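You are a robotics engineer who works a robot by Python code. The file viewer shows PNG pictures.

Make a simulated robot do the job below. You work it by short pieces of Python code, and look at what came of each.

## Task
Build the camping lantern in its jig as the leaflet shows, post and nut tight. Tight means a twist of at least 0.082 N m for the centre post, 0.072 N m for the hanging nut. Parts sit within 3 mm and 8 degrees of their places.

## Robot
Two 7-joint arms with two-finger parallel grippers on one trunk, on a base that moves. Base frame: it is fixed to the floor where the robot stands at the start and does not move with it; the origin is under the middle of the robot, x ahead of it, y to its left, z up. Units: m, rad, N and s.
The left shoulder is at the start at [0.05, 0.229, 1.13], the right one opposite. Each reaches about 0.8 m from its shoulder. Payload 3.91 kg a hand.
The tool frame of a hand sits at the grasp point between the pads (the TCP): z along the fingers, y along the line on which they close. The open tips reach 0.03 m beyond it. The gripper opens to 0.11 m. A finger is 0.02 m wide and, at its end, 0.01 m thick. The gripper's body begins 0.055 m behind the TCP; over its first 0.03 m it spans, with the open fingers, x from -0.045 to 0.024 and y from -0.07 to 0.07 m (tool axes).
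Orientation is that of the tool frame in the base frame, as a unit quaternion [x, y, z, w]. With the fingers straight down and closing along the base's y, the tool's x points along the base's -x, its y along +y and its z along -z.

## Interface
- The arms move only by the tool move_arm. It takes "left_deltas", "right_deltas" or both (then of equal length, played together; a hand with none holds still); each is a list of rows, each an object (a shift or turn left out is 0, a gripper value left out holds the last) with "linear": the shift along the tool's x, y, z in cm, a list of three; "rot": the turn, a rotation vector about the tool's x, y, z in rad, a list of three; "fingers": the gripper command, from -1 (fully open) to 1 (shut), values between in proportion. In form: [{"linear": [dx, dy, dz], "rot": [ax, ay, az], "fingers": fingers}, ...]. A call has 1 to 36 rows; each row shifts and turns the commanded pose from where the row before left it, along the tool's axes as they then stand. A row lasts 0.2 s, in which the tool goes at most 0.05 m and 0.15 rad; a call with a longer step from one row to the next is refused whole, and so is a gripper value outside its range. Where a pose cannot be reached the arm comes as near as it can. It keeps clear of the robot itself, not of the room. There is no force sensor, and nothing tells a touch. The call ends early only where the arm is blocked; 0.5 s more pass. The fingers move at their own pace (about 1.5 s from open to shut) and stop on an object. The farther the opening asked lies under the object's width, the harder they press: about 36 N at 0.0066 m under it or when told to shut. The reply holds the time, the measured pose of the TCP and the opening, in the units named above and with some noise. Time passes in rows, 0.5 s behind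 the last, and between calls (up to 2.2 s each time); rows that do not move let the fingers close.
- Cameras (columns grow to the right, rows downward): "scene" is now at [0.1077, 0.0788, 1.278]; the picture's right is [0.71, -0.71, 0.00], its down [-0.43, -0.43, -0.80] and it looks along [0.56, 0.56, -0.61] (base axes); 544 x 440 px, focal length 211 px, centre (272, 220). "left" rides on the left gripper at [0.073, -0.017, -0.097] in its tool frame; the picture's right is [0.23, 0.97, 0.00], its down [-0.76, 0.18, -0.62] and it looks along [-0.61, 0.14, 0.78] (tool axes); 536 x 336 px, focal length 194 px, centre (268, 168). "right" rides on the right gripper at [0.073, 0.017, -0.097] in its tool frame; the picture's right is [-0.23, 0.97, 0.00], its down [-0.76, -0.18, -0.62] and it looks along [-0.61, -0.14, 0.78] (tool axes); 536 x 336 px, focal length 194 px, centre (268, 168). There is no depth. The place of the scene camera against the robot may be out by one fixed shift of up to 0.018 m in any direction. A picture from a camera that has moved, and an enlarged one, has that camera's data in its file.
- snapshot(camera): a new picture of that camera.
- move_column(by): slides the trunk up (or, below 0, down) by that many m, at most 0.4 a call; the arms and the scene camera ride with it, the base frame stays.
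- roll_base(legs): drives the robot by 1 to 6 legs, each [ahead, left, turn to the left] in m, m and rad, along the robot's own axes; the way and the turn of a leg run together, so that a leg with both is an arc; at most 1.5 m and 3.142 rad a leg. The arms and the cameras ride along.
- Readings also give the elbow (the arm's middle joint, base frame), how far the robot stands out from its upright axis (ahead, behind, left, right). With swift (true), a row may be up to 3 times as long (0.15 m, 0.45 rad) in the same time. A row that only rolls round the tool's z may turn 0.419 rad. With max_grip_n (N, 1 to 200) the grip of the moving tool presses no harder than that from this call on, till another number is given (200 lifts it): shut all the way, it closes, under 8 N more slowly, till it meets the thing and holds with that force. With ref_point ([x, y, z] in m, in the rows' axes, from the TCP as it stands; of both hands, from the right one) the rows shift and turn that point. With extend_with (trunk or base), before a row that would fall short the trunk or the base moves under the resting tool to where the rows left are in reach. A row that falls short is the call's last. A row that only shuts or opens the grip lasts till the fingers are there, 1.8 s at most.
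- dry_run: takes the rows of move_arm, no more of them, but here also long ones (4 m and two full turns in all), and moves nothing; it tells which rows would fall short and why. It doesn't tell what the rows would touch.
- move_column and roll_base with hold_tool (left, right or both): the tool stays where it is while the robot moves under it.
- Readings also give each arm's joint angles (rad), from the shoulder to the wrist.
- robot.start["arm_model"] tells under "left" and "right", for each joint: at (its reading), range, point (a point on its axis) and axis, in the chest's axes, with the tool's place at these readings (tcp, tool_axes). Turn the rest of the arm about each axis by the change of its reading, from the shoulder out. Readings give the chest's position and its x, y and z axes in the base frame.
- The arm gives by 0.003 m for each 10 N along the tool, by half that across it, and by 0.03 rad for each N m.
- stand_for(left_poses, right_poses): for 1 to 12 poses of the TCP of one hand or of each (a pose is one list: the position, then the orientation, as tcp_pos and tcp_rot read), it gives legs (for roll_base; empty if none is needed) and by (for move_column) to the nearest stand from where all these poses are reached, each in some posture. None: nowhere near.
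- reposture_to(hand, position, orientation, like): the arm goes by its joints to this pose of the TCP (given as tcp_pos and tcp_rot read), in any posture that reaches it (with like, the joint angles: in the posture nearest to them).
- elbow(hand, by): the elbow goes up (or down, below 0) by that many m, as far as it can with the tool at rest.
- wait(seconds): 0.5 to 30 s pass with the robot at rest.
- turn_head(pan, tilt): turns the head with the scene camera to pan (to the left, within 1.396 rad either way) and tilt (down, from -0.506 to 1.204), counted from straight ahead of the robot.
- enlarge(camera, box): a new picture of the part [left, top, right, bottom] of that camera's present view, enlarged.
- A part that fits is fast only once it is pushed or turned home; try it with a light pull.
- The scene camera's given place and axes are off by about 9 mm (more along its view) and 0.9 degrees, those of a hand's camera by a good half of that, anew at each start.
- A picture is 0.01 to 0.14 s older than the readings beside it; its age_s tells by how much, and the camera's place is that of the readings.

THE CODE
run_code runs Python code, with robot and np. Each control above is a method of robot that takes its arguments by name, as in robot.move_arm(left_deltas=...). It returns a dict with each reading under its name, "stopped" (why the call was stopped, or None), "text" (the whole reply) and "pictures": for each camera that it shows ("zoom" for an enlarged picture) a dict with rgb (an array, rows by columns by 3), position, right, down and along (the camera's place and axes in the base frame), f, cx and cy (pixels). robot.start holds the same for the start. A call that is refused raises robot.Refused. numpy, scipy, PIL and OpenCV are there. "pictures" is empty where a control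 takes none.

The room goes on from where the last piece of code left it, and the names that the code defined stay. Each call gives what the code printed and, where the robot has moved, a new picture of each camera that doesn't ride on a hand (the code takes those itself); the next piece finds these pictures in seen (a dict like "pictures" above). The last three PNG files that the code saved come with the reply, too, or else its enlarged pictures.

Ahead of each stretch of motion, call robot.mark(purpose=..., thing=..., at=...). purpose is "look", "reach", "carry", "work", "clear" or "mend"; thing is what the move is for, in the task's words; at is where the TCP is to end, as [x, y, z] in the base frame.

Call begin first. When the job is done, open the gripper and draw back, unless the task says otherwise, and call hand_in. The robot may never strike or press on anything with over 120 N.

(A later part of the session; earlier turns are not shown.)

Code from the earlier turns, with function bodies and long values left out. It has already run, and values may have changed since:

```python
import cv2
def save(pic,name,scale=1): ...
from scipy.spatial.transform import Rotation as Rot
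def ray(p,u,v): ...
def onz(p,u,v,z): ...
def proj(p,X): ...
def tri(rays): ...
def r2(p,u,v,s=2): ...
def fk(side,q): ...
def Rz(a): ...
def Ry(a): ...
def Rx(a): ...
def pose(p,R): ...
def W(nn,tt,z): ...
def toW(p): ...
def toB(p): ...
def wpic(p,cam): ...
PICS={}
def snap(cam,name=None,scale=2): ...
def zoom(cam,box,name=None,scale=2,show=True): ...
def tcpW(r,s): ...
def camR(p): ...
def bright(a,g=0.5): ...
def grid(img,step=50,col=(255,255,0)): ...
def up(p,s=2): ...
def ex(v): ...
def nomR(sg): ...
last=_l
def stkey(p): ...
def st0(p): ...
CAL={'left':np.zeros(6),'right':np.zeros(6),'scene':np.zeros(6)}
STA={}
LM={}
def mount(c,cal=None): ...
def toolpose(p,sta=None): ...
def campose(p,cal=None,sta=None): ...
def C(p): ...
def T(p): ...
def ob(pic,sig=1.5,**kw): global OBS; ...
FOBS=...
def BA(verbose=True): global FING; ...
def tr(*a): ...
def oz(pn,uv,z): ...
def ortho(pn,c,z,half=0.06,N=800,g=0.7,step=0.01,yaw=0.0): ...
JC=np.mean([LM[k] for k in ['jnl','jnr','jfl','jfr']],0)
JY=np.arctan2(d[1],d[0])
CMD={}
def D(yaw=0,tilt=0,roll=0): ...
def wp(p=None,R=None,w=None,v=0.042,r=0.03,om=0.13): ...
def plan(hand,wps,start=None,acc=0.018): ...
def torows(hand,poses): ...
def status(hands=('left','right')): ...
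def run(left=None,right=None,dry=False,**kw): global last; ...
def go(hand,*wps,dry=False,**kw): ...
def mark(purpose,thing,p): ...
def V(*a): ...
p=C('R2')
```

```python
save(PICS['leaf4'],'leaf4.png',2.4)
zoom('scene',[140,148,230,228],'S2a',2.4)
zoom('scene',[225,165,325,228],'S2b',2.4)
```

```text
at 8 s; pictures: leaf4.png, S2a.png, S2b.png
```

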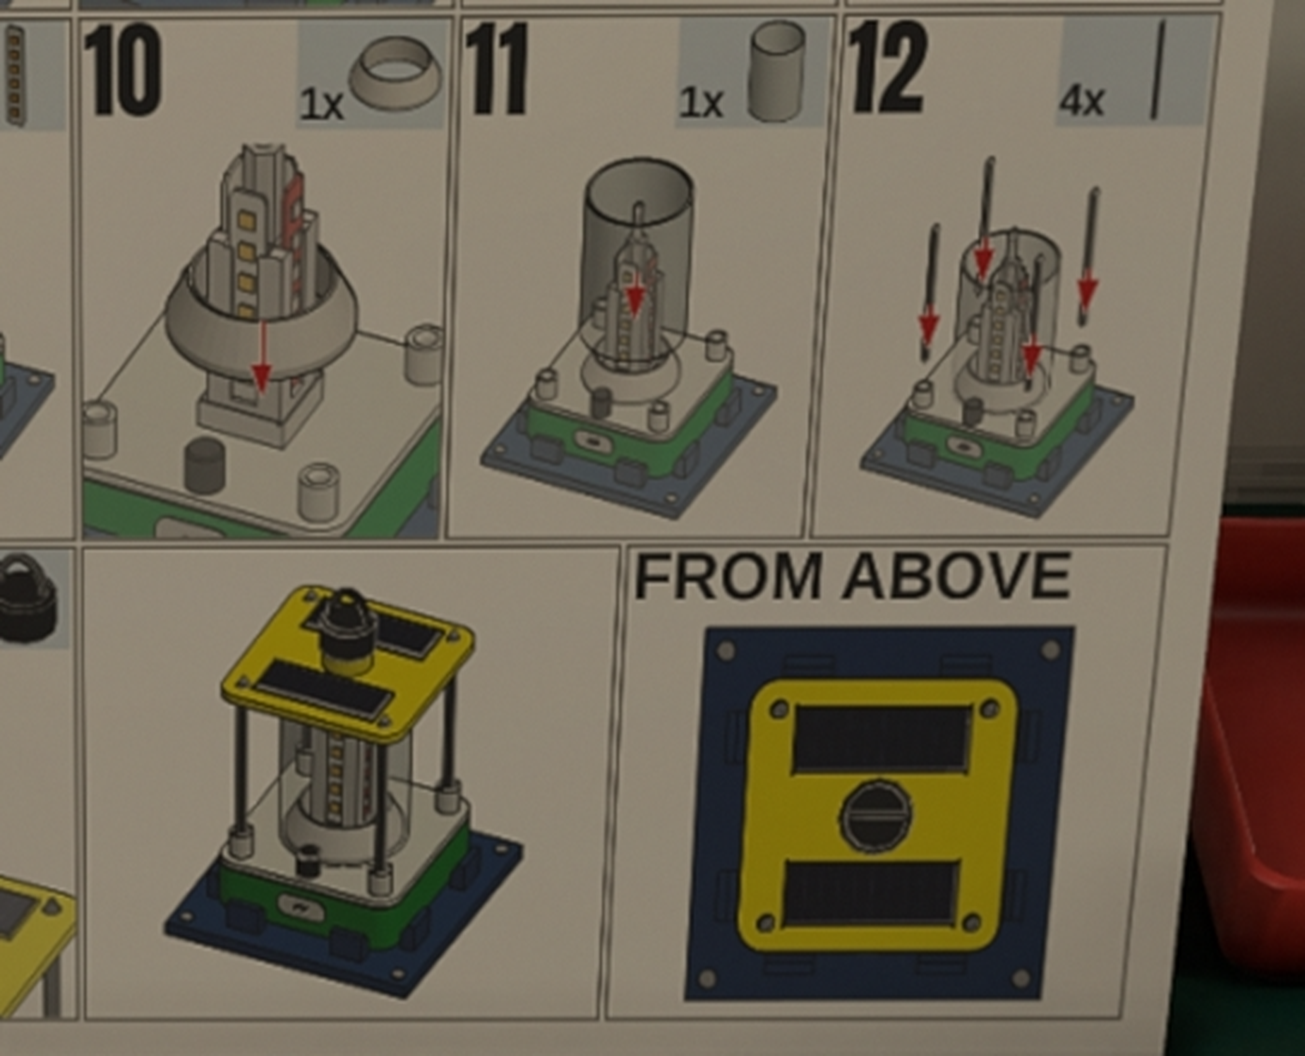

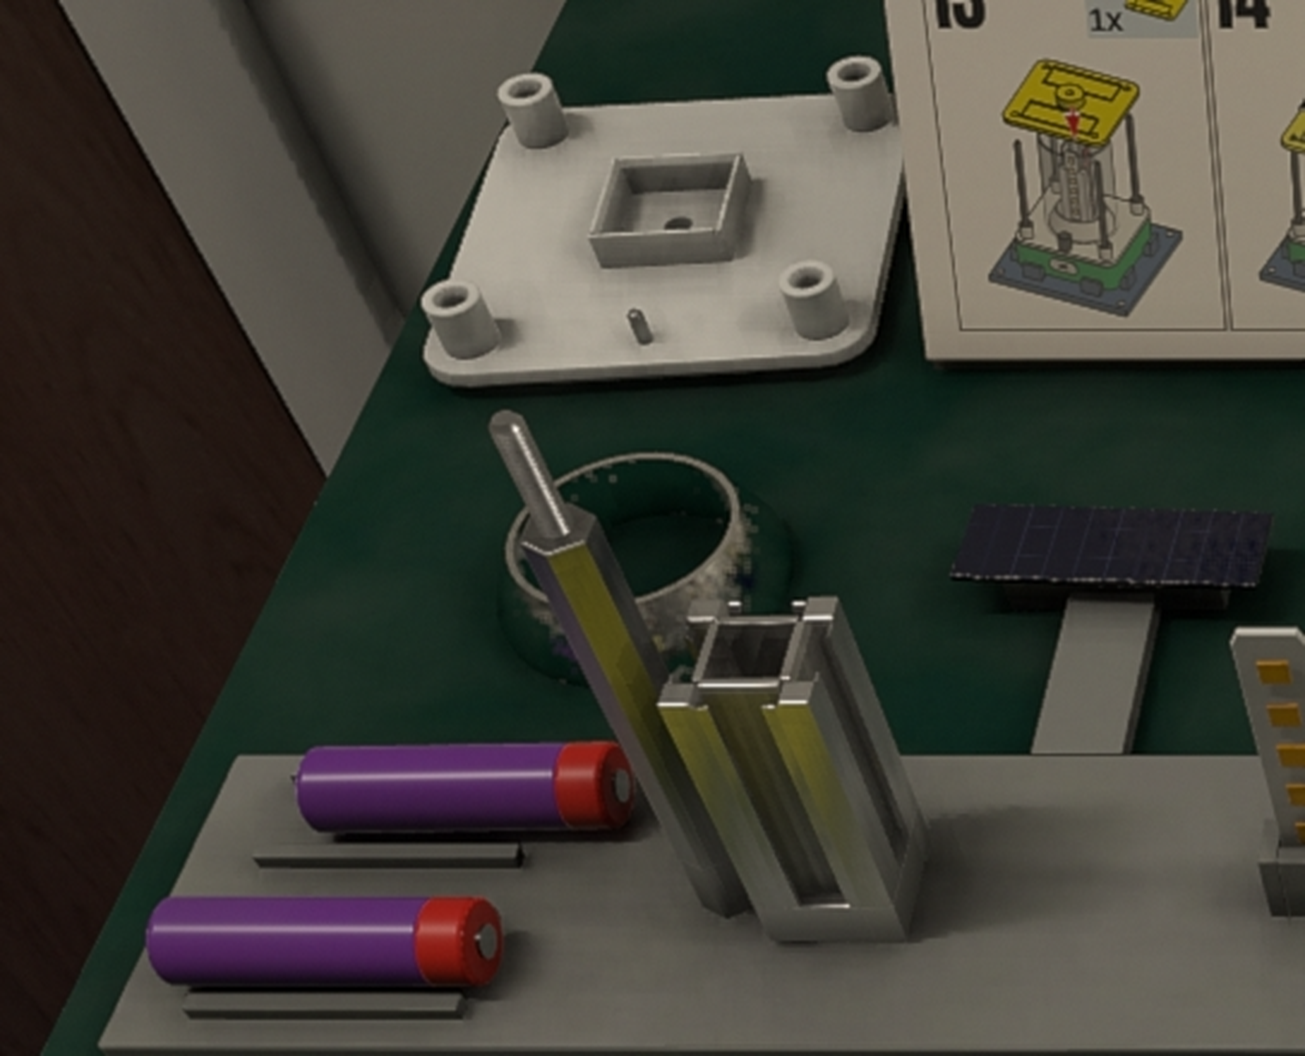

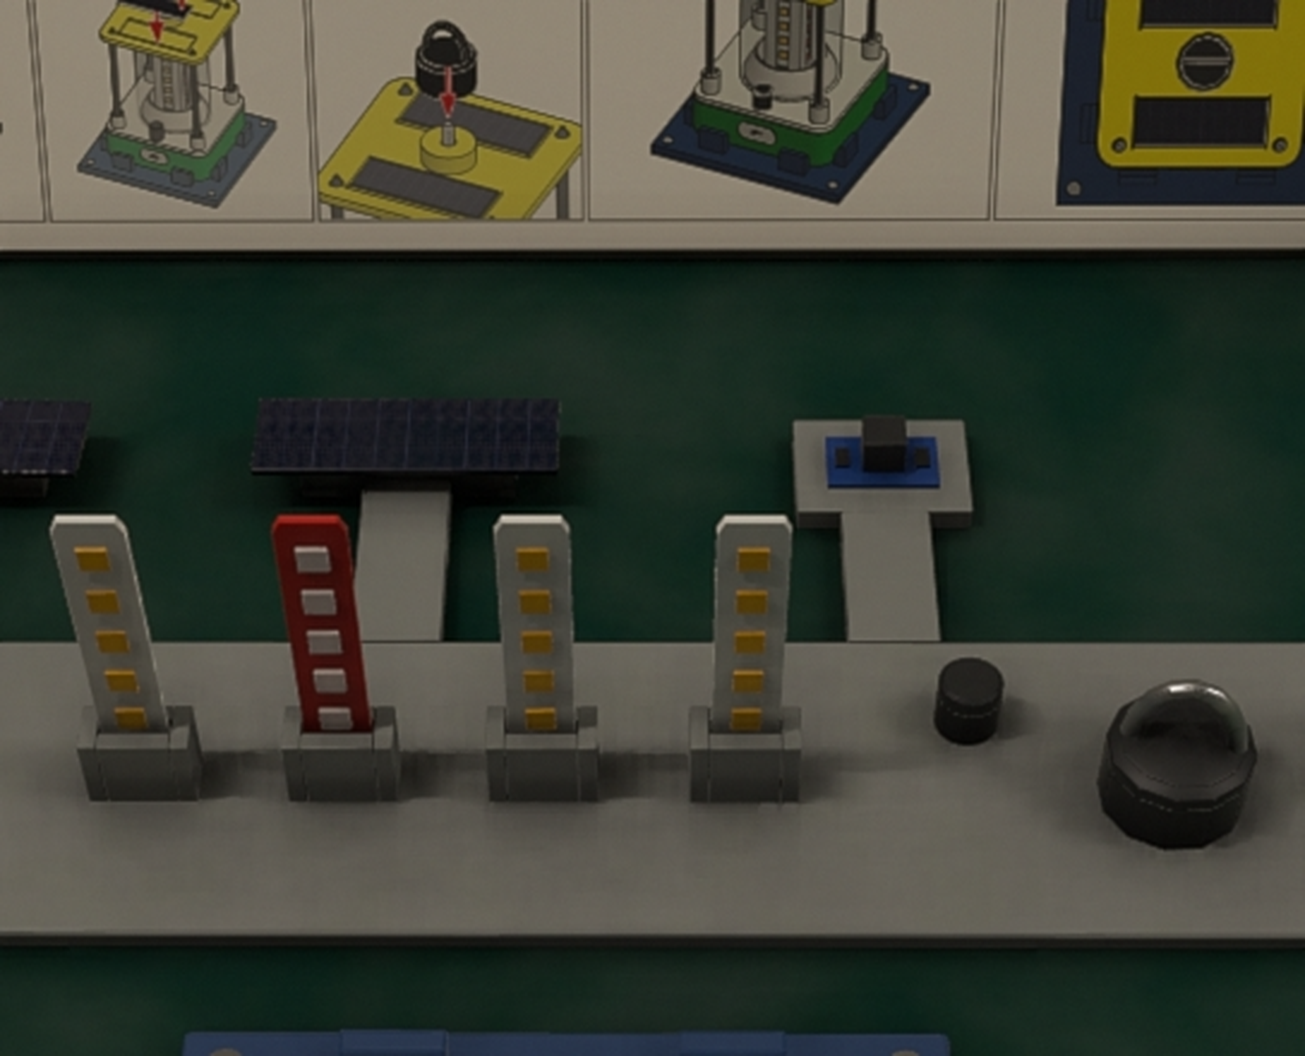

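```python
def curpic(cam):
    p=snap(cam); return p
def zat(cam,X,name=None,k=6,show=True,base=None,scale=2):
    p=C(base or snap(cam)); u,v=proj(p,X); H,Wd=p['rgb'].shape[:2]; w,h=Wd/k,H/k
    l=np.clip(u-w/2,0,Wd-w);t_=np.clip(v-h/2,0,H-h)
    return zoom(cam,[l,t_,l+w,t_+h],name,scale,show)
def bolts(cam,tag,names=('jnl','jnr','jfl','jfr')):
    b=snap(cam); pc=C(b); H,Wd=b['rgb'].shape[:2]; out={}
    for k in names:
        if (LM[k]-pc['position'])@pc['along']<0.02: continue
        u,v=proj(pc,LM[k])
        if not(6<u<Wd-6 and 6<v<H-6): continue
        nm=tag+'_'+k; z=zat(cam,LM[k],nm,show=False,base=b); pz=C(z)
        N=240;half=0.012
        im=ortho(pz,LM[k],LM[k][2],half,N,g=1,step=0).astype(float)
        m=((im[...,0]/(im[...,2]+1))>0.78)&((im[...,1]/(im[...,0]+1))<1.25)&(im.sum(-1)>60)
        m=cv2.morphologyEx(m.astype(np.uint8),cv2.MORPH_CLOSE,np.ones((7,7),np.uint8))
        nn,lab,st,ce=cv2.connectedComponentsWithStats(m)
        best=[i for i in range(1,nn) if 3600<st[i,4]<7200 and np.linalg.norm(ce[i]-N/2)<60 and 0.8<st[i,2]/st[i,3]<1.25]
        if not best: PICS.pop(nm); continue
        i=best[0]; s=2*half/N; X=LM[k]+V(-(ce[i][1]+0.5-N/2)*s,-(ce[i][0]+0.5-N/2)*s,0)
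        uv=proj(pz,X)*2; ob(nm,1.5 if cam=='scene' else 2.5,**{k:tuple(uv)}); out[k]=((X-LM[k])[:2]*1000).round(2).tolist()+[int(st[i,4])]
    print(cam,'bolts',out)
bolts('scene','S2'); bolts('right','R2')
ob('S2tub',stud2=(575,346),plus2=(541.5,595),usb2=(493,687),spa2=(317,487),spb2=(321,433))
ob('R2tub',2,plus2=(469,243),usb2=(442,101),spa2=(688,218),spb2=(705,281))
ob('S1tub',usb=(497,714),spa=(322,517),spb=(331,460)); ob('R1tub',usb=(441,165),spa=(612,297),spb=(622,344))
ob('S2all',2,cc=(229.5,671),cnl=(94,766),cnr=(298,792),cfl=(185.5,584),cfr=(370,605),trl=(46,487))
EXTRA=[lambda L:[(L[a][2]-L[a+'2'][2])/0.0002 for a in['stud','usb','spa','spb']]+[(L['plusn'][2]-L['plus2'][2])/0.0002]]
FOBS+=[('R2z',(1,-1),370,221),('R2z',(1,1),603,170)]
BA()
for k in ['stud','stud2','plusn','plus2','usb','usb2','spa','spa2','spb','spb2']: print(k,LM[k])
save(np.hstack([ortho('S2tub',LM['stud2'],0.833,0.06,720,yaw=np.radians(-18.5)),ortho('R2tub',LM['stud2'],0.833,0.06,720,yaw=np.radians(-18.5))]),'a.png')
```

```text
scene bolts {'jnl': [-0.92, -0.96, 5560], 'jnr': [-1.03, -0.99, 5381], 'jfl': [-1.05, -1.16, 5392], 'jfr': [-1.1, -1.0, 5380]}
right bolts {'jfr': [0.42, -0.45, 4991]}
rms 0.26769480979637955 fing [-0.6  0.1  0.6  0.7  0.1  0.9  0.3 -2.3  0.3 -0.4  0.1 -0.1 -0.  -0.5 -0.6  1.4  1.3 -0.7 -2.1  1.1] 0.009628878125300052
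left [ 0.0013  0.0026  0.0023  0.0049 -0.0014  0.002 ]
right [-0.0042  0.0031 -0.0004  0.0068 -0.0022 -0.0107]
scene [ 0.0027 -0.0034  0.0026 -0.0046 -0.008   0.0069]
('left', 0.0) [-0.0003  0.0008 -0.      0.0002  0.0003  0.0005]
('left', 5.5) [-0.     -0.0005  0.0004 -0.0004 -0.0001 -0.0001]
('right', 5.5) [ 0.0001 -0.0003 -0.0003  0.      0.0002 -0.0007]
('right', 7.9) [-0.0003  0.0002  0.0001  0.0001  0.      0.0002]
('scene', 0.0) [-0.0002 -0.0011 -0.0004 -0.0008  0.0007 -0.0009]
('scene', 5.5) [ 0.0003  0.0004  0.0002  0.0005 -0.0005  0.0004]
('scene', 7.9) [ 0.0004  0.0004  0.0001  0.0004 -0.0004  0.0004]
stud [ 0.3484 -0.1765  0.8473]
stud2 [ 0.3528 -0.2354  0.8473]
plusn [ 0.3202 -0.1797  0.8041]
plus2 [ 0.3246 -0.2375  0.8041]
usb [ 0.296  -0.1591  0.8185]
usb2 [ 0.3013 -0.2162  0.8185]
spa [ 0.3297 -0.1331  0.8262]
spa2 [ 0.3358 -0.1916  0.8262]
spb [ 0.341  -0.1368  0.8259]
spb2 [ 0.3468 -0.1955  0.8259]
at 8 s; pictures: a.png
```

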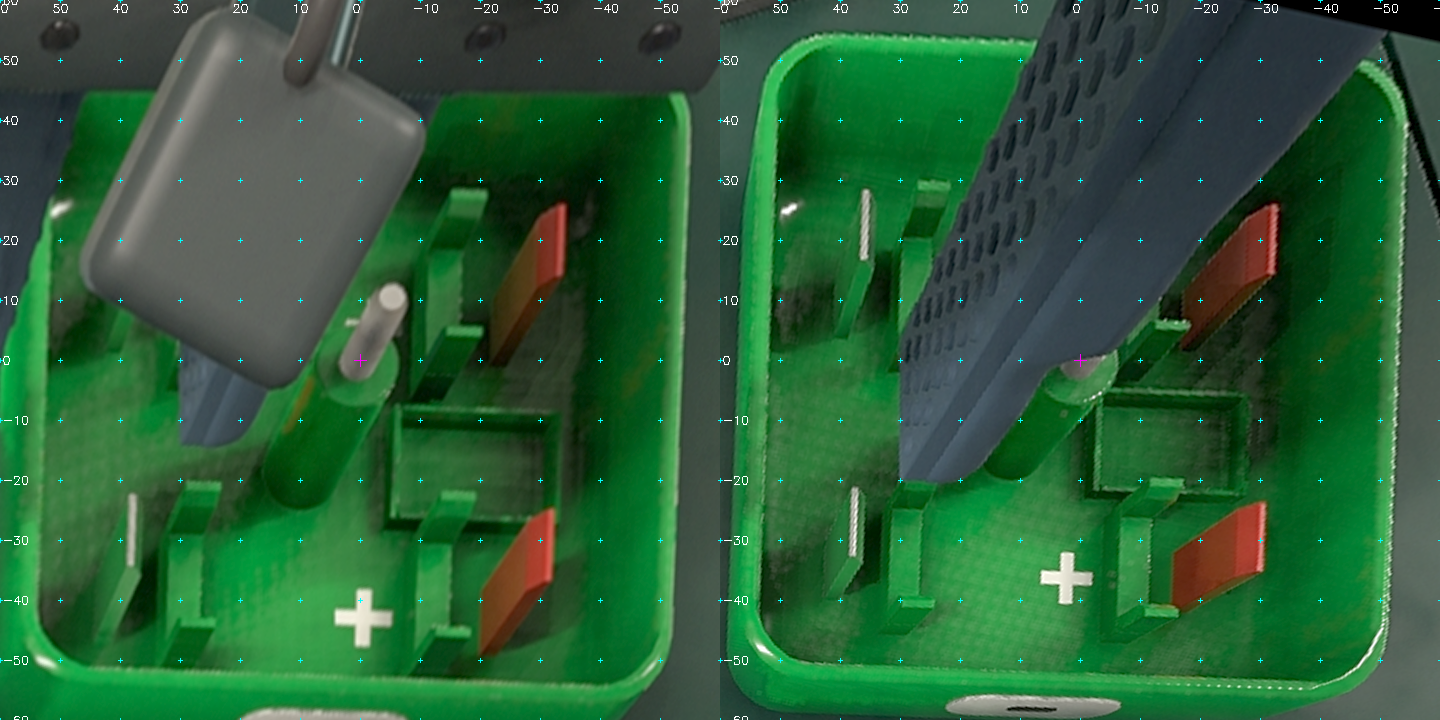

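```python
OFF={'left':np.zeros(3),'right':np.zeros(3)}
def est(pn,upd=True):
    p=PICS[pn];h=p['cam'];P,R=toolpose(p); e=P-CMD[h][0]
    print(h,'actual',P,'actual-cmd mm',(e*1000).round(2),'rot',Rot.from_matrix(R@CMD[h][1].T).as_rotvec())
    if upd: OFF[h]=e
    return P,R
est('R2')
TUB=LM['stud2']*V(1,1,0)
mark('reach','green base tub',TUB+V(0,0,0.846))
go('right',wp(TUB+V(0,0.008,0.894)-OFF['right'],D(-20.5),r=0.01),wp(TUB+V(0,0,0.885)-OFF['right'],v=0.015))
snap('right','R3'); zoom('right',[170,70,370,195],'R3z'); est('R3')
p=C('R3z');print(proj(p,LM['stud2'])*2,proj(p,LM['plus2'])*2)
```

```text
right actual [ 0.3474 -0.1763  0.8931] actual-cmd mm [-0.87  0.23 -1.88] rot [ 0.0015  0.0026 -0.0036]
right t 9.2 P [ 0.3541 -0.2366  0.8867] err mm [ 0.4 -0.9 -0.2] rot err [0.0033 0.003  0.0018] w 0.0306 q [1.351, 1.1, -1.522, 2.206, 1.408, -1.511, 1.464] elbow [ 0.205 -0.496  1.096] chest z 1.1306
right actual [ 0.3543 -0.2355  0.8863] actual-cmd mm [ 0.62  0.13 -0.61] rot [0.0019 0.0031 0.0029]
[496.9644 328.2182] [398.3941  81.5178]
at 9 s; pictures: scene, R3.png, R3z.png
```

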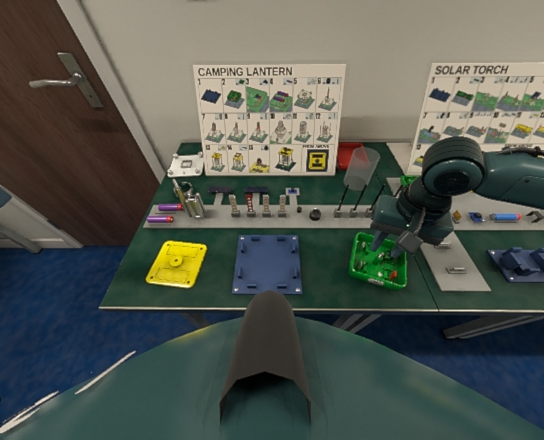

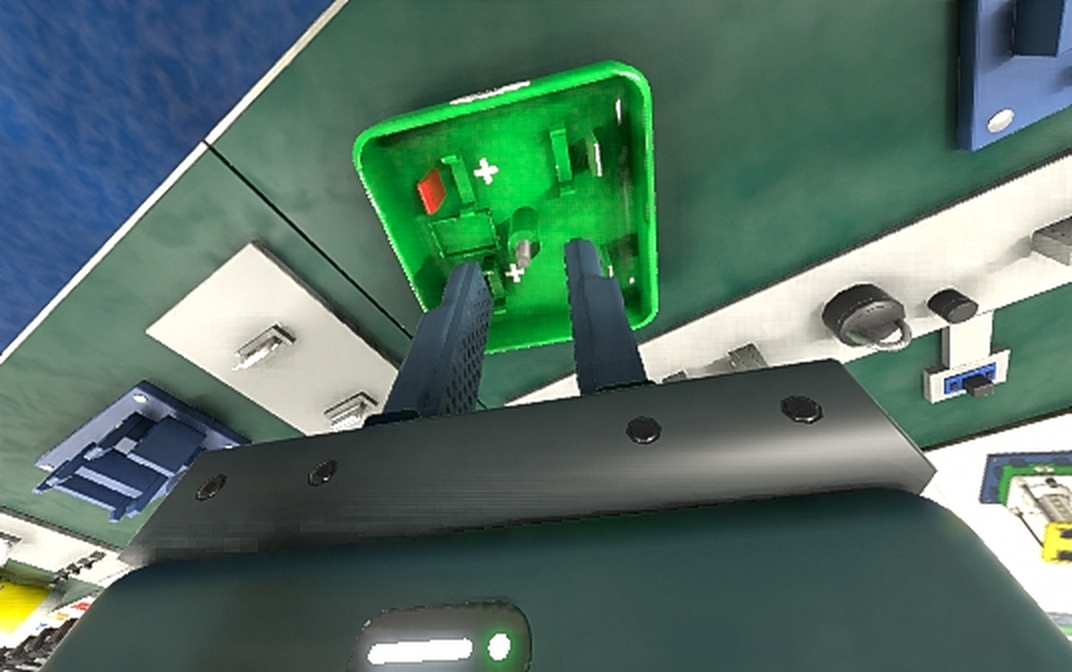

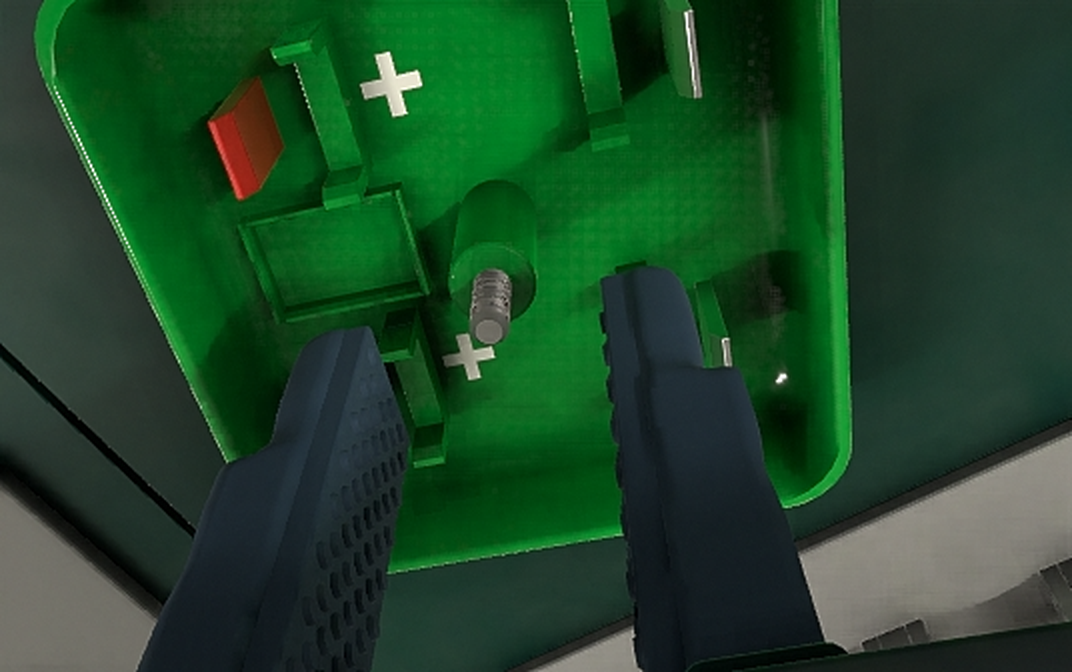

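```python
bolts('right','R3'); bolts('scene','S3')
zoom('right',[165,20,365,145],'R3y',show=False)
ob('R3z',2,stud2=(488,330),plus2=(391.5,84),spb2=(697,97),spa2=(689,10))
BA(); P,R=est('R3'); print(LM['stud2'])
def grip(hand,N=None,w=0.0):
    P,R=CMD[hand]
    kw={} if N is None else dict(max_grip_n=N)
    return run(**{hand:[(P,R,w)]},**kw)
TUB=LM['stud2']*V(1,1,0)
go('right',wp(TUB+V(0,0,0.847)-OFF['right'],w=0.024,v=0.015))
grip('right',25)
snap('right','R4')
zoom('right',[170,70,370,195],'R4z');
```

```text
right bolts {'jfr': [-0.4, -1.48, 5021]}
scene bolts {'jnl': [-0.62, -0.72, 5503], 'jnr': [-0.71, -0.7, 5453], 'jfl': [-0.76, -0.71, 5415], 'jfr': [-0.8, -0.68, 5343]}
rms 0.26715545761613413 fing [-0.6  0.2  0.6  0.7  0.   0.8  0.3 -2.3  0.3 -0.4  0.1 -0.1 -0.  -0.5 -0.5  1.4  1.3 -0.7 -2.1  1.1] 0.009628152152076958
left [ 0.0013  0.0026  0.0023  0.005  -0.0017  0.0021]
right [-0.0043  0.0032 -0.0004  0.0071 -0.0024 -0.0107]
scene [ 0.0027 -0.0036  0.0025 -0.0049 -0.0079  0.0071]
('left', 0.0) [-0.0004  0.0006 -0.      0.0001  0.0004  0.0005]
('left', 5.5) [ 0.     -0.0004  0.0003 -0.0003 -0.0002 -0.0001]
('right', 5.5) [ 0.0001 -0.0004 -0.0003 -0.      0.0001 -0.0008]
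('right', 7.9) [-0.0004 -0.0002  0.     -0.      0.0001  0.0002]
('right', 9.2) [ 0.0001  0.0007  0.0002  0.0002 -0.0001  0.0001]
('scene', 0.0) [-0.0003 -0.0012 -0.0004 -0.0009  0.0009 -0.001 ]
('scene', 5.5) [ 0.0002  0.0003  0.0001  0.0004 -0.0004  0.0003]
('scene', 7.9) [ 0.0003  0.0003  0.0001  0.0002 -0.0003  0.0003]
('scene', 9.2) [ 0.0003  0.0003  0.0001  0.0003 -0.0004  0.0002]
right actual [ 0.3544 -0.2348  0.8864] actual-cmd mm [ 0.72  0.85 -0.46] rot [0.0021 0.0031 0.003 ]
[ 0.3527 -0.236   0.8471]
right t 10.2 P [ 0.3536 -0.237   0.8474] err mm [ 1.6 -0.1 -0.1] rot err [-0.0004  0.0045  0.0038] w 0.0238 q [1.306, 1.089, -1.604, 2.178, 1.319, -1.424, 1.464] elbow [ 0.203 -0.495  1.085] chest z 1.13
right t 11.2 P [ 0.3536 -0.237   0.8474] err mm [ 1.6 -0.2 -0.1] rot err [-0.0004  0.0045  0.0038] w 0.0129 q [1.306, 1.089, -1.604, 2.178, 1.319, -1.424, 1.464] elbow [ 0.203 -0.495  1.085] chest z 1.13
at 11 s; pictures: scene, R4.png, R4z.png
```

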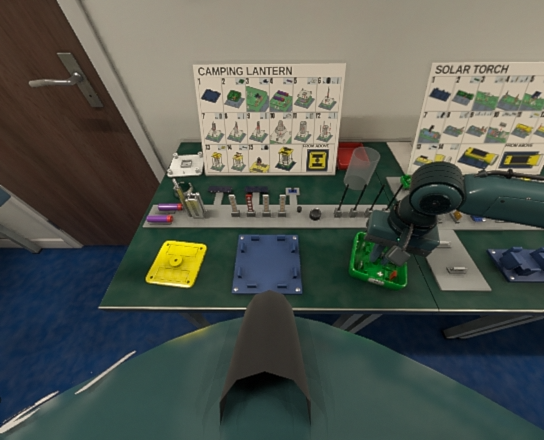

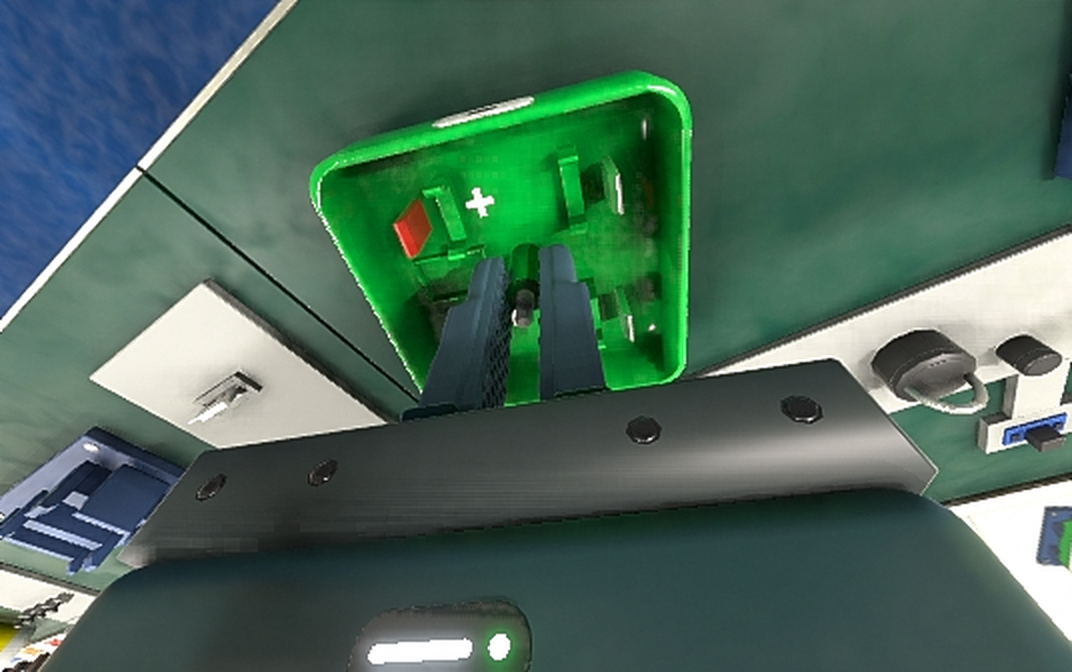

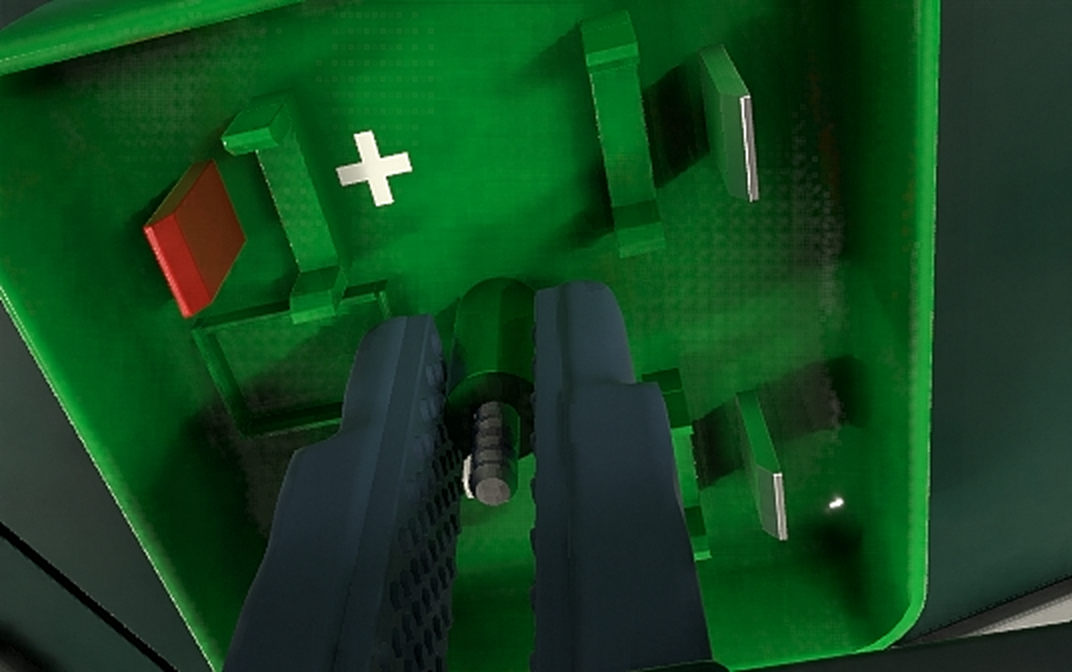

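```python
def tz(pn,uv,z): return onz(T(pn),uv[0]/2,uv[1]/2,z)
P,R=est('R4'); 
# tub features in tub frame
TF={k:Rz(np.radians(18.5))@(LM[k]-LM['stud']*V(1,1,0))-V(0,0,0.8) for k in ['stud','plusn','spa','spb','usb']}; print(TF)
def fit2(A,B):
    A=np.array(A)[:,:2];B=np.array(B)[:,:2];a=A-A.mean(0);b=B-B.mean(0)
    th=np.arctan2((a[:,0]*b[:,1]-a[:,1]*b[:,0]).sum(),(a*b).sum()); t_=B.mean(0)-Rz(th)[:2,:2]@A.mean(0)
    return t_,th,np.abs(A@Rz(th)[:2,:2].T+t_-B).max()
pts=dict(stud=(491,490),plusn=(374,168),spa=(744,96),spb=(754,200))
B=[oz('R4z',uv,TF[k][2]+0.8) for k,uv in pts.items()]
c,th,e=fit2([TF[k] for k in pts],B); print(c,np.degrees(th),e)
def yawof(R): return np.degrees(np.arctan2(R[1,1],R[0,1]))-90
inh=R.T@(V(c[0],c[1],0.8)-P); dyaw=np.degrees(th)-yawof(R); print(inh,dyaw,yawof(R))
Rt=D(np.degrees(JY)-dyaw-0.15)
tgt=V(JC[0],JC[1],0.8078)-Rt@inh
mark('carry','green base tub',tgt)
p0=CMD['right'][0]
go('right',wp(p0+V(0,0,0.05),r=0.03,v=0.03),wp(tgt+V(0,-0.02,0.045),Rt,r=0.03),wp(tgt+V(0,0,0.020)-OFF['right'],v=0.015))
snap('right','R5'); bolts('right','R5'); bolts('scene','S5')
zoom('right',[140,10,400,190],'R5z');zoom('scene',[224,228,314,301],'S5z');
```

```text
right actual [ 0.3529 -0.2362  0.8478] actual-cmd mm [0.96 0.63 0.34] rot [0.0018 0.0038 0.0038]
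{'stud': array([0.    , 0.    , 0.0471]), 'plusn': array([-0.0258, -0.0119,  0.0038]), 'spa': array([-0.0318,  0.0354,  0.0264]), 'spb': array([-0.0195,  0.0352,  0.0253]), 'usb': array([-0.0553, -0.0001,  0.0183])}
[ 0.3528 -0.2364] -20.876366493452277 0.0002266260470996928
[-0.0001 -0.0003  0.0478] -0.5940001187317527 -20.282366374720525
right t 13.7 P [0.3521 0.0149 0.8765] err mm [-2.   1.4  1.2] rot err [ 0.0004  0.002  -0.0029] w 0.0129 q [1.384, 0.25, -1.592, 1.869, 1.379, -1.559, 1.625] elbow [ 0.351 -0.285  1.07 ] chest z 1.1275
right bolts {'jnl': [-0.62, 0.45, 5759], 'jnr': [-0.44, 0.09, 4980]}
scene bolts {'jnl': [-0.5, -0.48, 5504], 'jnr': [-0.51, -0.56, 5398]}
at 14 s; pictures: scene, R5.png, R5z.png, S5z.png
```

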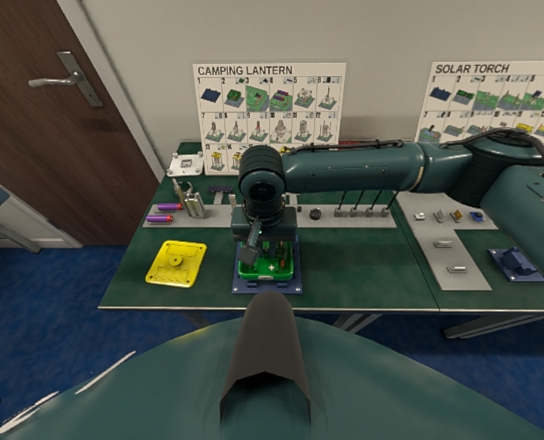

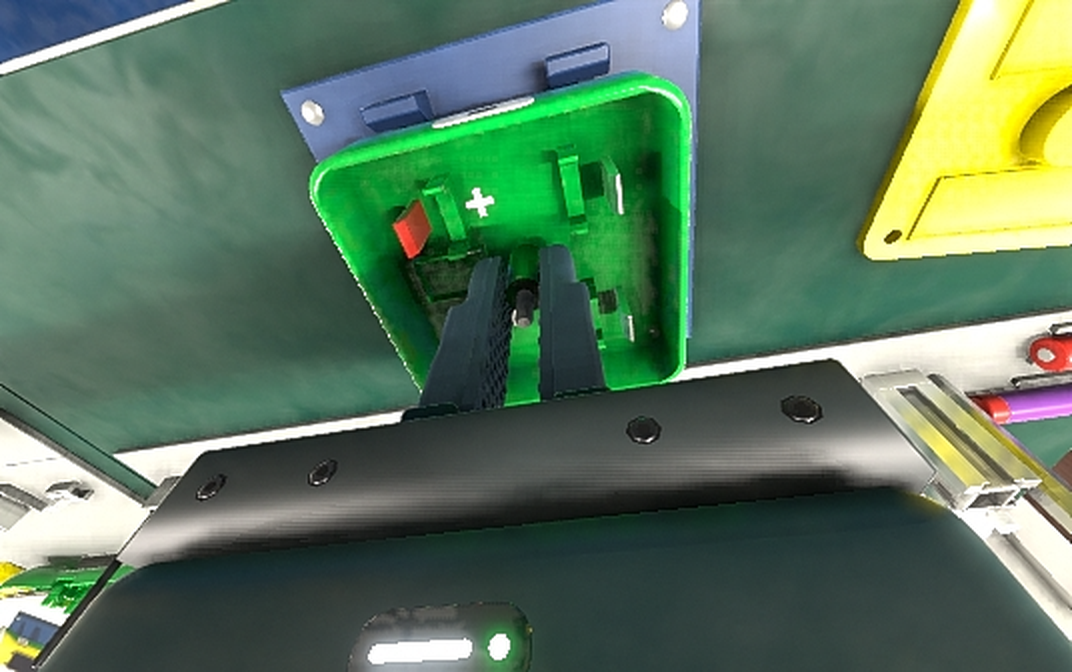

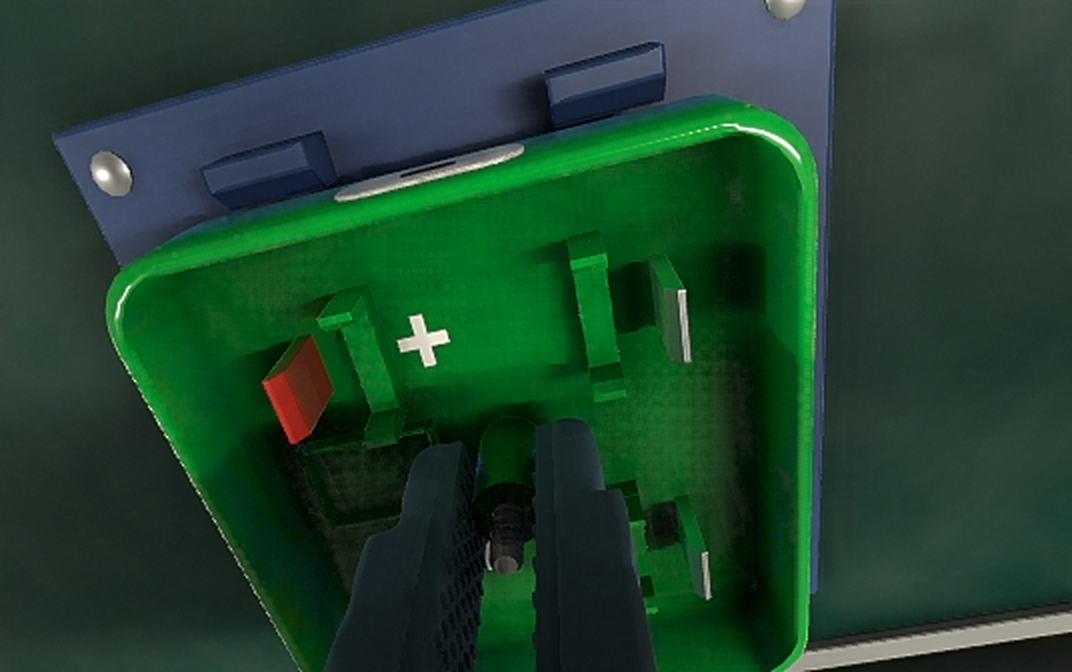

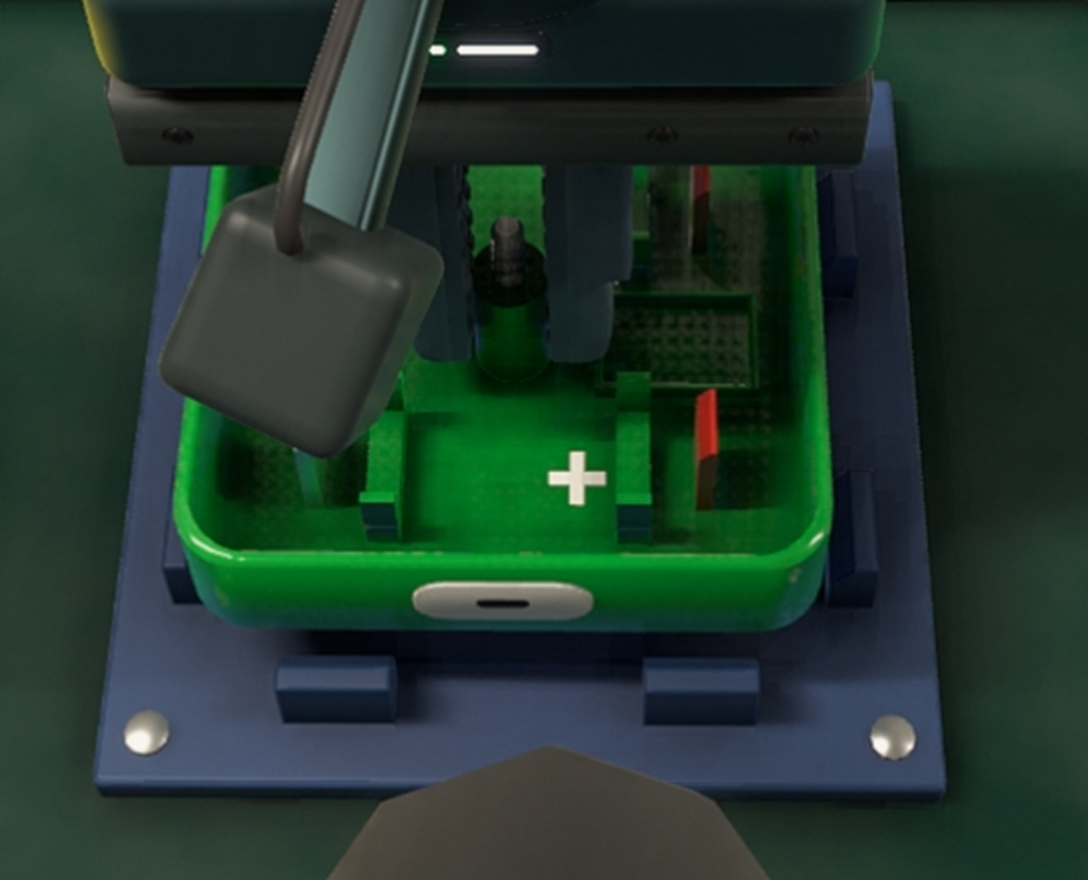

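```python
ob('R5z',2,plus5=(423.5,340.5),stud5=(506,564),usb5=(428,167)); ob('S5z',plus5=(576.5,478),usb5=(502.5,603),stud5=(508,226))
BA(False); P,R=est('R5')
JC=np.mean([LM[k] for k in ['jnl','jnr','jfl','jfr']],0)
d=(LM['jfl']-LM['jnl'])+(LM['jfr']-LM['jnr'])+Rz(-np.pi/2)@((LM['jfl']-LM['jfr'])+(LM['jnl']-LM['jnr'])); JY=np.arctan2(d[1],d[0]); print(JC,np.degrees(JY))
print('tub centre',P+R@inh, 'yaw',yawof(R)+dyaw, [LM[k] for k in ['plus5','stud5','usb5']])
print(CAL, STA[stkey(PICS['R5'])])
```

```text
right actual [0.3533 0.0158 0.8752] actual-cmd mm [-0.84  2.27 -0.07] rot [ 0.0046  0.0007 -0.0013]
[0.3553 0.0137 0.8075] -0.47035395461289736
tub centre [0.3534 0.0157 0.8274] yaw -0.6986380491031063 [array([0.3278, 0.004 , 0.8301]), array([0.3544, 0.0153, 0.8726]), array([0.298 , 0.0161, 0.8455])]
{'left': array([ 0.0013,  0.0026,  0.0023,  0.0054, -0.0015,  0.002 ]), 'right': array([-0.0043,  0.0031, -0.0004,  0.0075, -0.0021, -0.0106]), 'scene': array([ 0.0024, -0.0034,  0.0023, -0.0044, -0.0078,  0.0067])} [ 0.0004 -0.0003 -0.0003  0.0001 -0.0001 -0.0003]
at 14 s; pictures: none, as the robot has not moved
```

```python
p0,R0=CMD['right']; dl=V(0.0017,-0.0019,0)
Rn=Rz(np.radians(0.2))@ex(V(-0.003,0,0))@R0
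go('right',wp(p0+dl+V(0,0,-0.004),Rn,v=0.005,r=0.002),wp(p0+dl+V(0,0,-0.0205),v=0.005))
snap('right','R6'); bolts('right','R6'); bolts('scene','S6')
zoom('right',[140,10,400,190],'R6z');zoom('scene',[224,228,314,301],'S6z');
```

```text
right t 14.9 P [0.357  0.0133 0.8562] err mm [1.1 1.7 1.4] rot err [ 0.0014  0.0024 -0.0021] w 0.0129 q [1.353, 0.257, -1.618, 1.852, 1.342, -1.532, 1.604] elbow [ 0.347 -0.286  1.064] chest z 1.1275
right bolts {'jnr': [0.75, -0.11, 4992]}
scene bolts {'jnl': [-0.27, -0.23, 5544], 'jnr': [-0.34, -0.36, 5476]}
at 15 s; pictures: scene, R6.png, R6z.png, S6z.png
```

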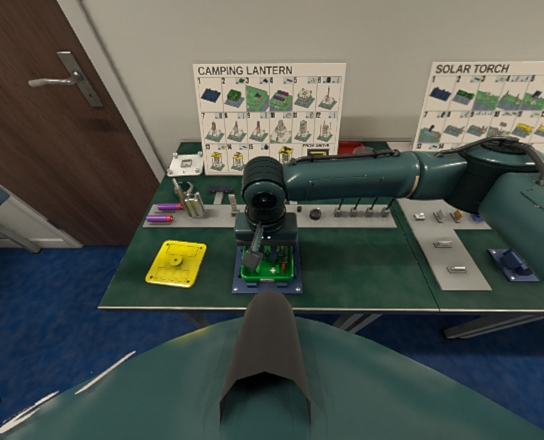

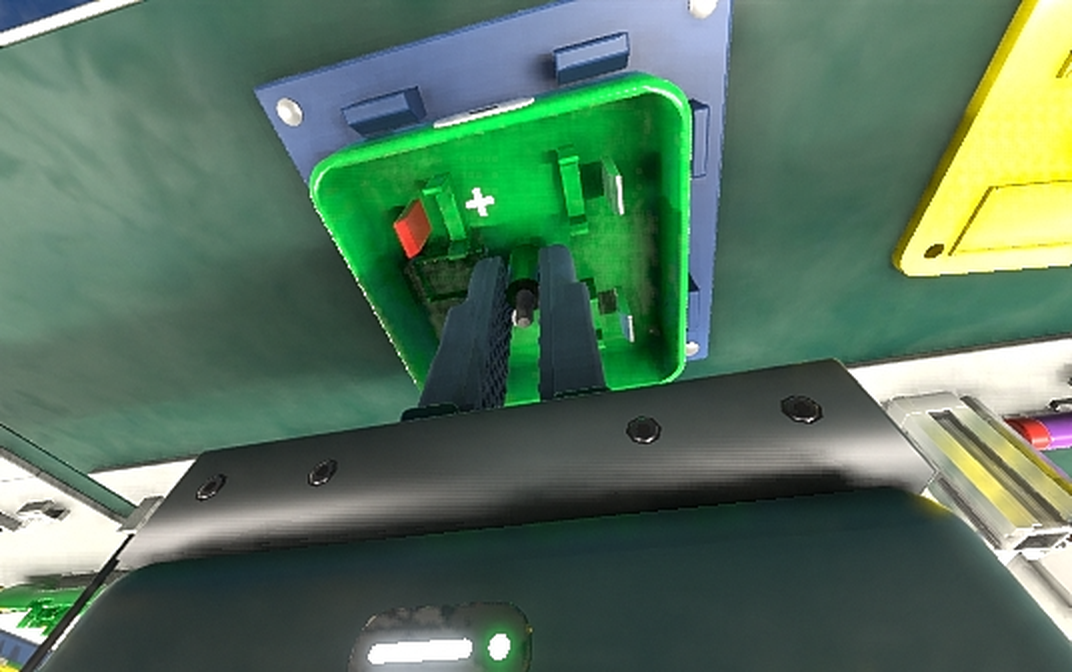

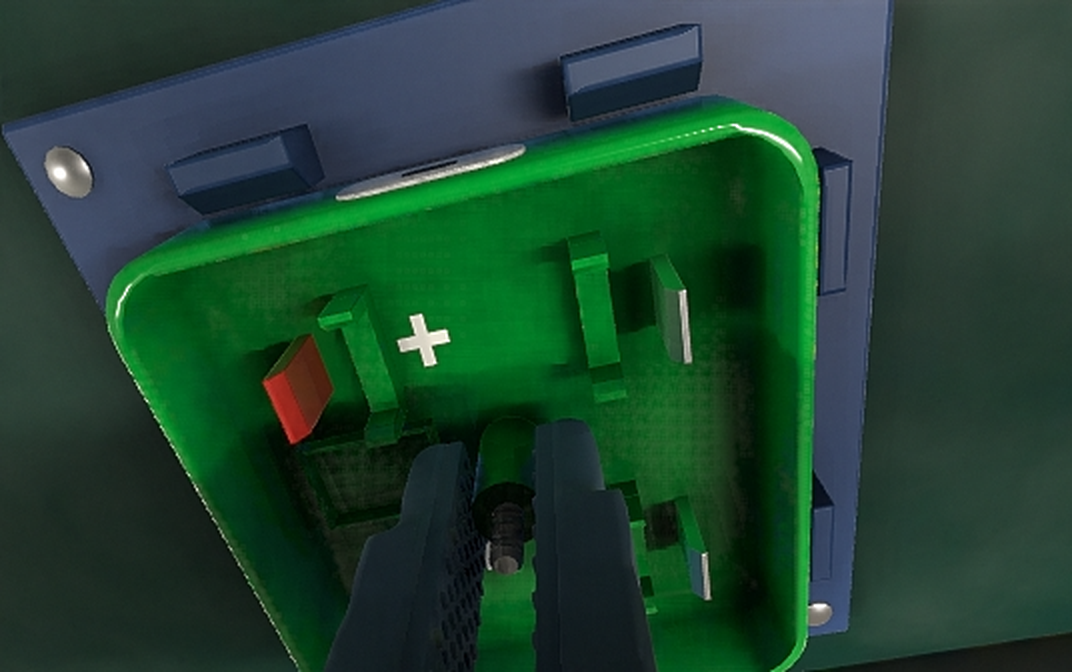

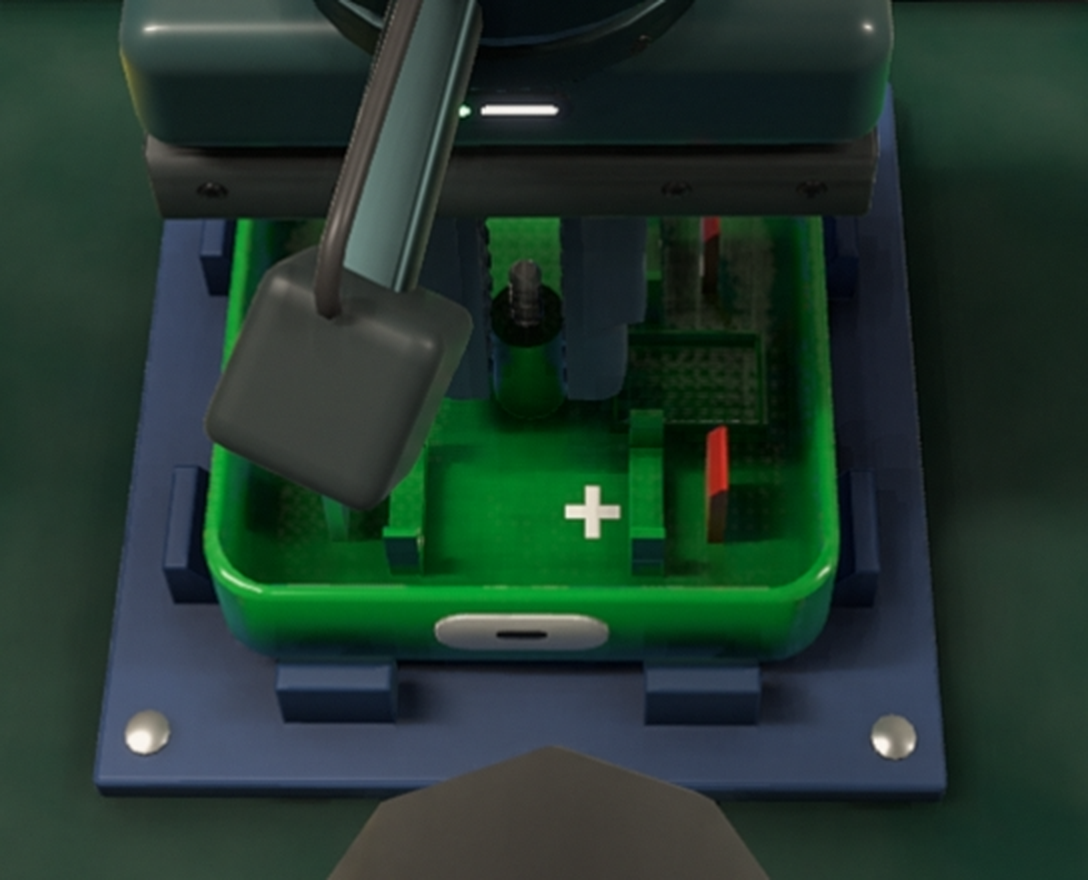

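```python
ob('R6z',2,plus6=(423.5,340.5),stud6=(506,564),usb6=(428,167),jnr=(69,172)); ob('S6z',plus6=(592.5,512),usb6=(521.5,635),stud6=(525,270))
BA(False); P,R=est('R6'); print('tub centre',P+R@inh, 'yaw',yawof(R)+dyaw, [LM[k] for k in ['plus6','stud6','usb6']])
k=2/2.4
print('block top',tr('S2b',(885*k,429*k),'s1',(234,282),'L1a',(137,590)))
print('board nl',tr('S2b',(827*k,486*k),'s1',(206,300),'L1a',(173,574)))
print('board nr',tr('S2b',(940*k,486*k),'s1',(254,309),'L1a',(116,563)))
for nm,uv in dict(knob=((970,683),(209,360)),nut=((1184,687),(283,361)),s4=((755,518),(102,236)),s3=((532,518),(17,220))).items(): print(nm,tr('S2b',(uv[0][0]*k,uv[0][1]*k),'s1',uv[1]))
print('rod1',tr('S1',(856,256),'s1',(435,229)),'rod4',tr('S1',(1076,256),'s1',(745,283)))
print('glass top',tr('S1',(930,143),'s1',(681,153)),'leaflet br',tr('S1',(806,218),'s1',(523,277)))
```

```text
right actual [0.3556 0.0137 0.8563] actual-cmd mm [-0.22  2.14  1.51] rot [0.0031 0.0017 0.0007]
tub centre [0.3557 0.0135 0.8085] yaw -0.3844265524401287 [array([0.3304, 0.0014, 0.8106]), array([0.3571, 0.0131, 0.8531]), array([0.3002, 0.0137, 0.8266])]
block top (array([ 0.5896, -0.0579,  0.8148]), 0.45)
board nl (array([ 0.582 , -0.0452,  0.8054]), 0.45)
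board nr (array([ 0.5811, -0.0711,  0.8059]), 0.5)
knob (array([ 0.5104, -0.0711,  0.8179]), 0.25)
nut (array([ 0.4939, -0.1115,  0.8362]), 0.99)
s4 (array([ 0.4936, -0.0235,  0.8842]), 0.22)
s3 (array([0.4931, 0.0184, 0.8847]), 0.05)
rod1 (array([ 0.497 , -0.1735,  0.9157]), 0.12) rod4 (array([ 0.4949, -0.2989,  0.9168]), 0.2)
glass top (array([ 0.6295, -0.2585,  0.9015]), 2.6) leaflet br (array([ 0.6509, -0.1949,  0.814 ]), 1.34)
at 15 s; pictures: none, as the robot has not moved
```

```python
def tplane(pn,uv,ax,val):
    o,d=ray(T(pn),uv[0]/2,uv[1]/2); return o+d*(val-o[ax])/d[ax]
for uv in [(537,295),(608,290),(634,382),(658,383),(675,480),(710,665),(582,400)]: print(uv,tplane('R4z',uv,0,0.0096)*1000)
for nm,a,b in [('pocket far right',(765,333),(335,522)),('pocket near right',(768,424),(302,450)),('post near-inner top',(647,413),(378,446)),('post near-outer top',(649,533),(336,318)),('red top near',(718,491),(268,382)),('red top far',(717,428),(295,441))]:
    X,e=tr('S6z',a,'R6z',b); print(nm,(Rz(-JY)@(X-JC)*1000).round(1),e)
BRD=V(0.5885,-0.058,0)
p0=CMD['right'][0]
mark('clear','green base tub',p0+V(0,0,0.05))
grip('right',w=0.024)
mark('reach','small blue board',BRD+V(0,0,0.8385))
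w1=[wp(p0+V(0,0,0.095),r=0.04,v=0.035),wp(BRD+V(-0.015,0,0.95),D(-0.5),r=0.04),wp(BRD+V(0,0,0.868),v=0.025)]
go('right',*w1)
snap('right','R7'); zoom('right',[200,85,340,173],'R7z'); est('R7');
```

```text
(537, 295) [ 9.6     7.2882 29.3881]
(608, 290) [ 9.6    16.6186 26.6172]
(634, 382) [ 9.6    18.2064  2.8041]
(658, 383) [ 9.6    20.7612  1.6432]
(675, 480) [  9.6     20.7078 -16.4848]
(710, 665) [  9.6     20.8287 -40.9197]
(582, 400) [ 9.6    12.3158  1.1037]
pocket far right [ 12.5 -45.8   2.3] 0.38
pocket near right [ -7.2 -45.5   3.3] 0.26
post near-inner top [-13.6 -22.5  21.7] 0.39
post near-outer top [-36.5 -22.6  19.3] 0.24
red top near [-31.4 -34.9  27.3] 0.46
red top far [-19.9 -34.9  27.7] 0.05
right t 15.5 P [0.3558 0.0133 0.854 ] err mm [-0.1  1.7 -0.8] rot err [ 0.0034  0.002  -0.004 ] w 0.024 q [1.351, 0.258, -1.618, 1.852, 1.34, -1.531, 1.602] elbow [ 0.348 -0.29   1.06 ] chest z 1.1275
right t 18.3 P [ 0.5902 -0.0573  0.8672] err mm [ 1.7  0.7 -0.8] rot err [ 0.0015 -0.0024  0.0014] w 0.024 q [1.388, 0.117, -1.485, 0.852, 1.393, -1.499, 0.742] elbow [ 0.354 -0.245  1.082] chest z 1.1375
right actual [ 0.5903 -0.0571  0.8681] actual-cmd mm [1.84 0.89 0.06] rot [0.0023 0.002  0.002 ]
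at 18 s; pictures: scene, R7.png, R7z.png
```

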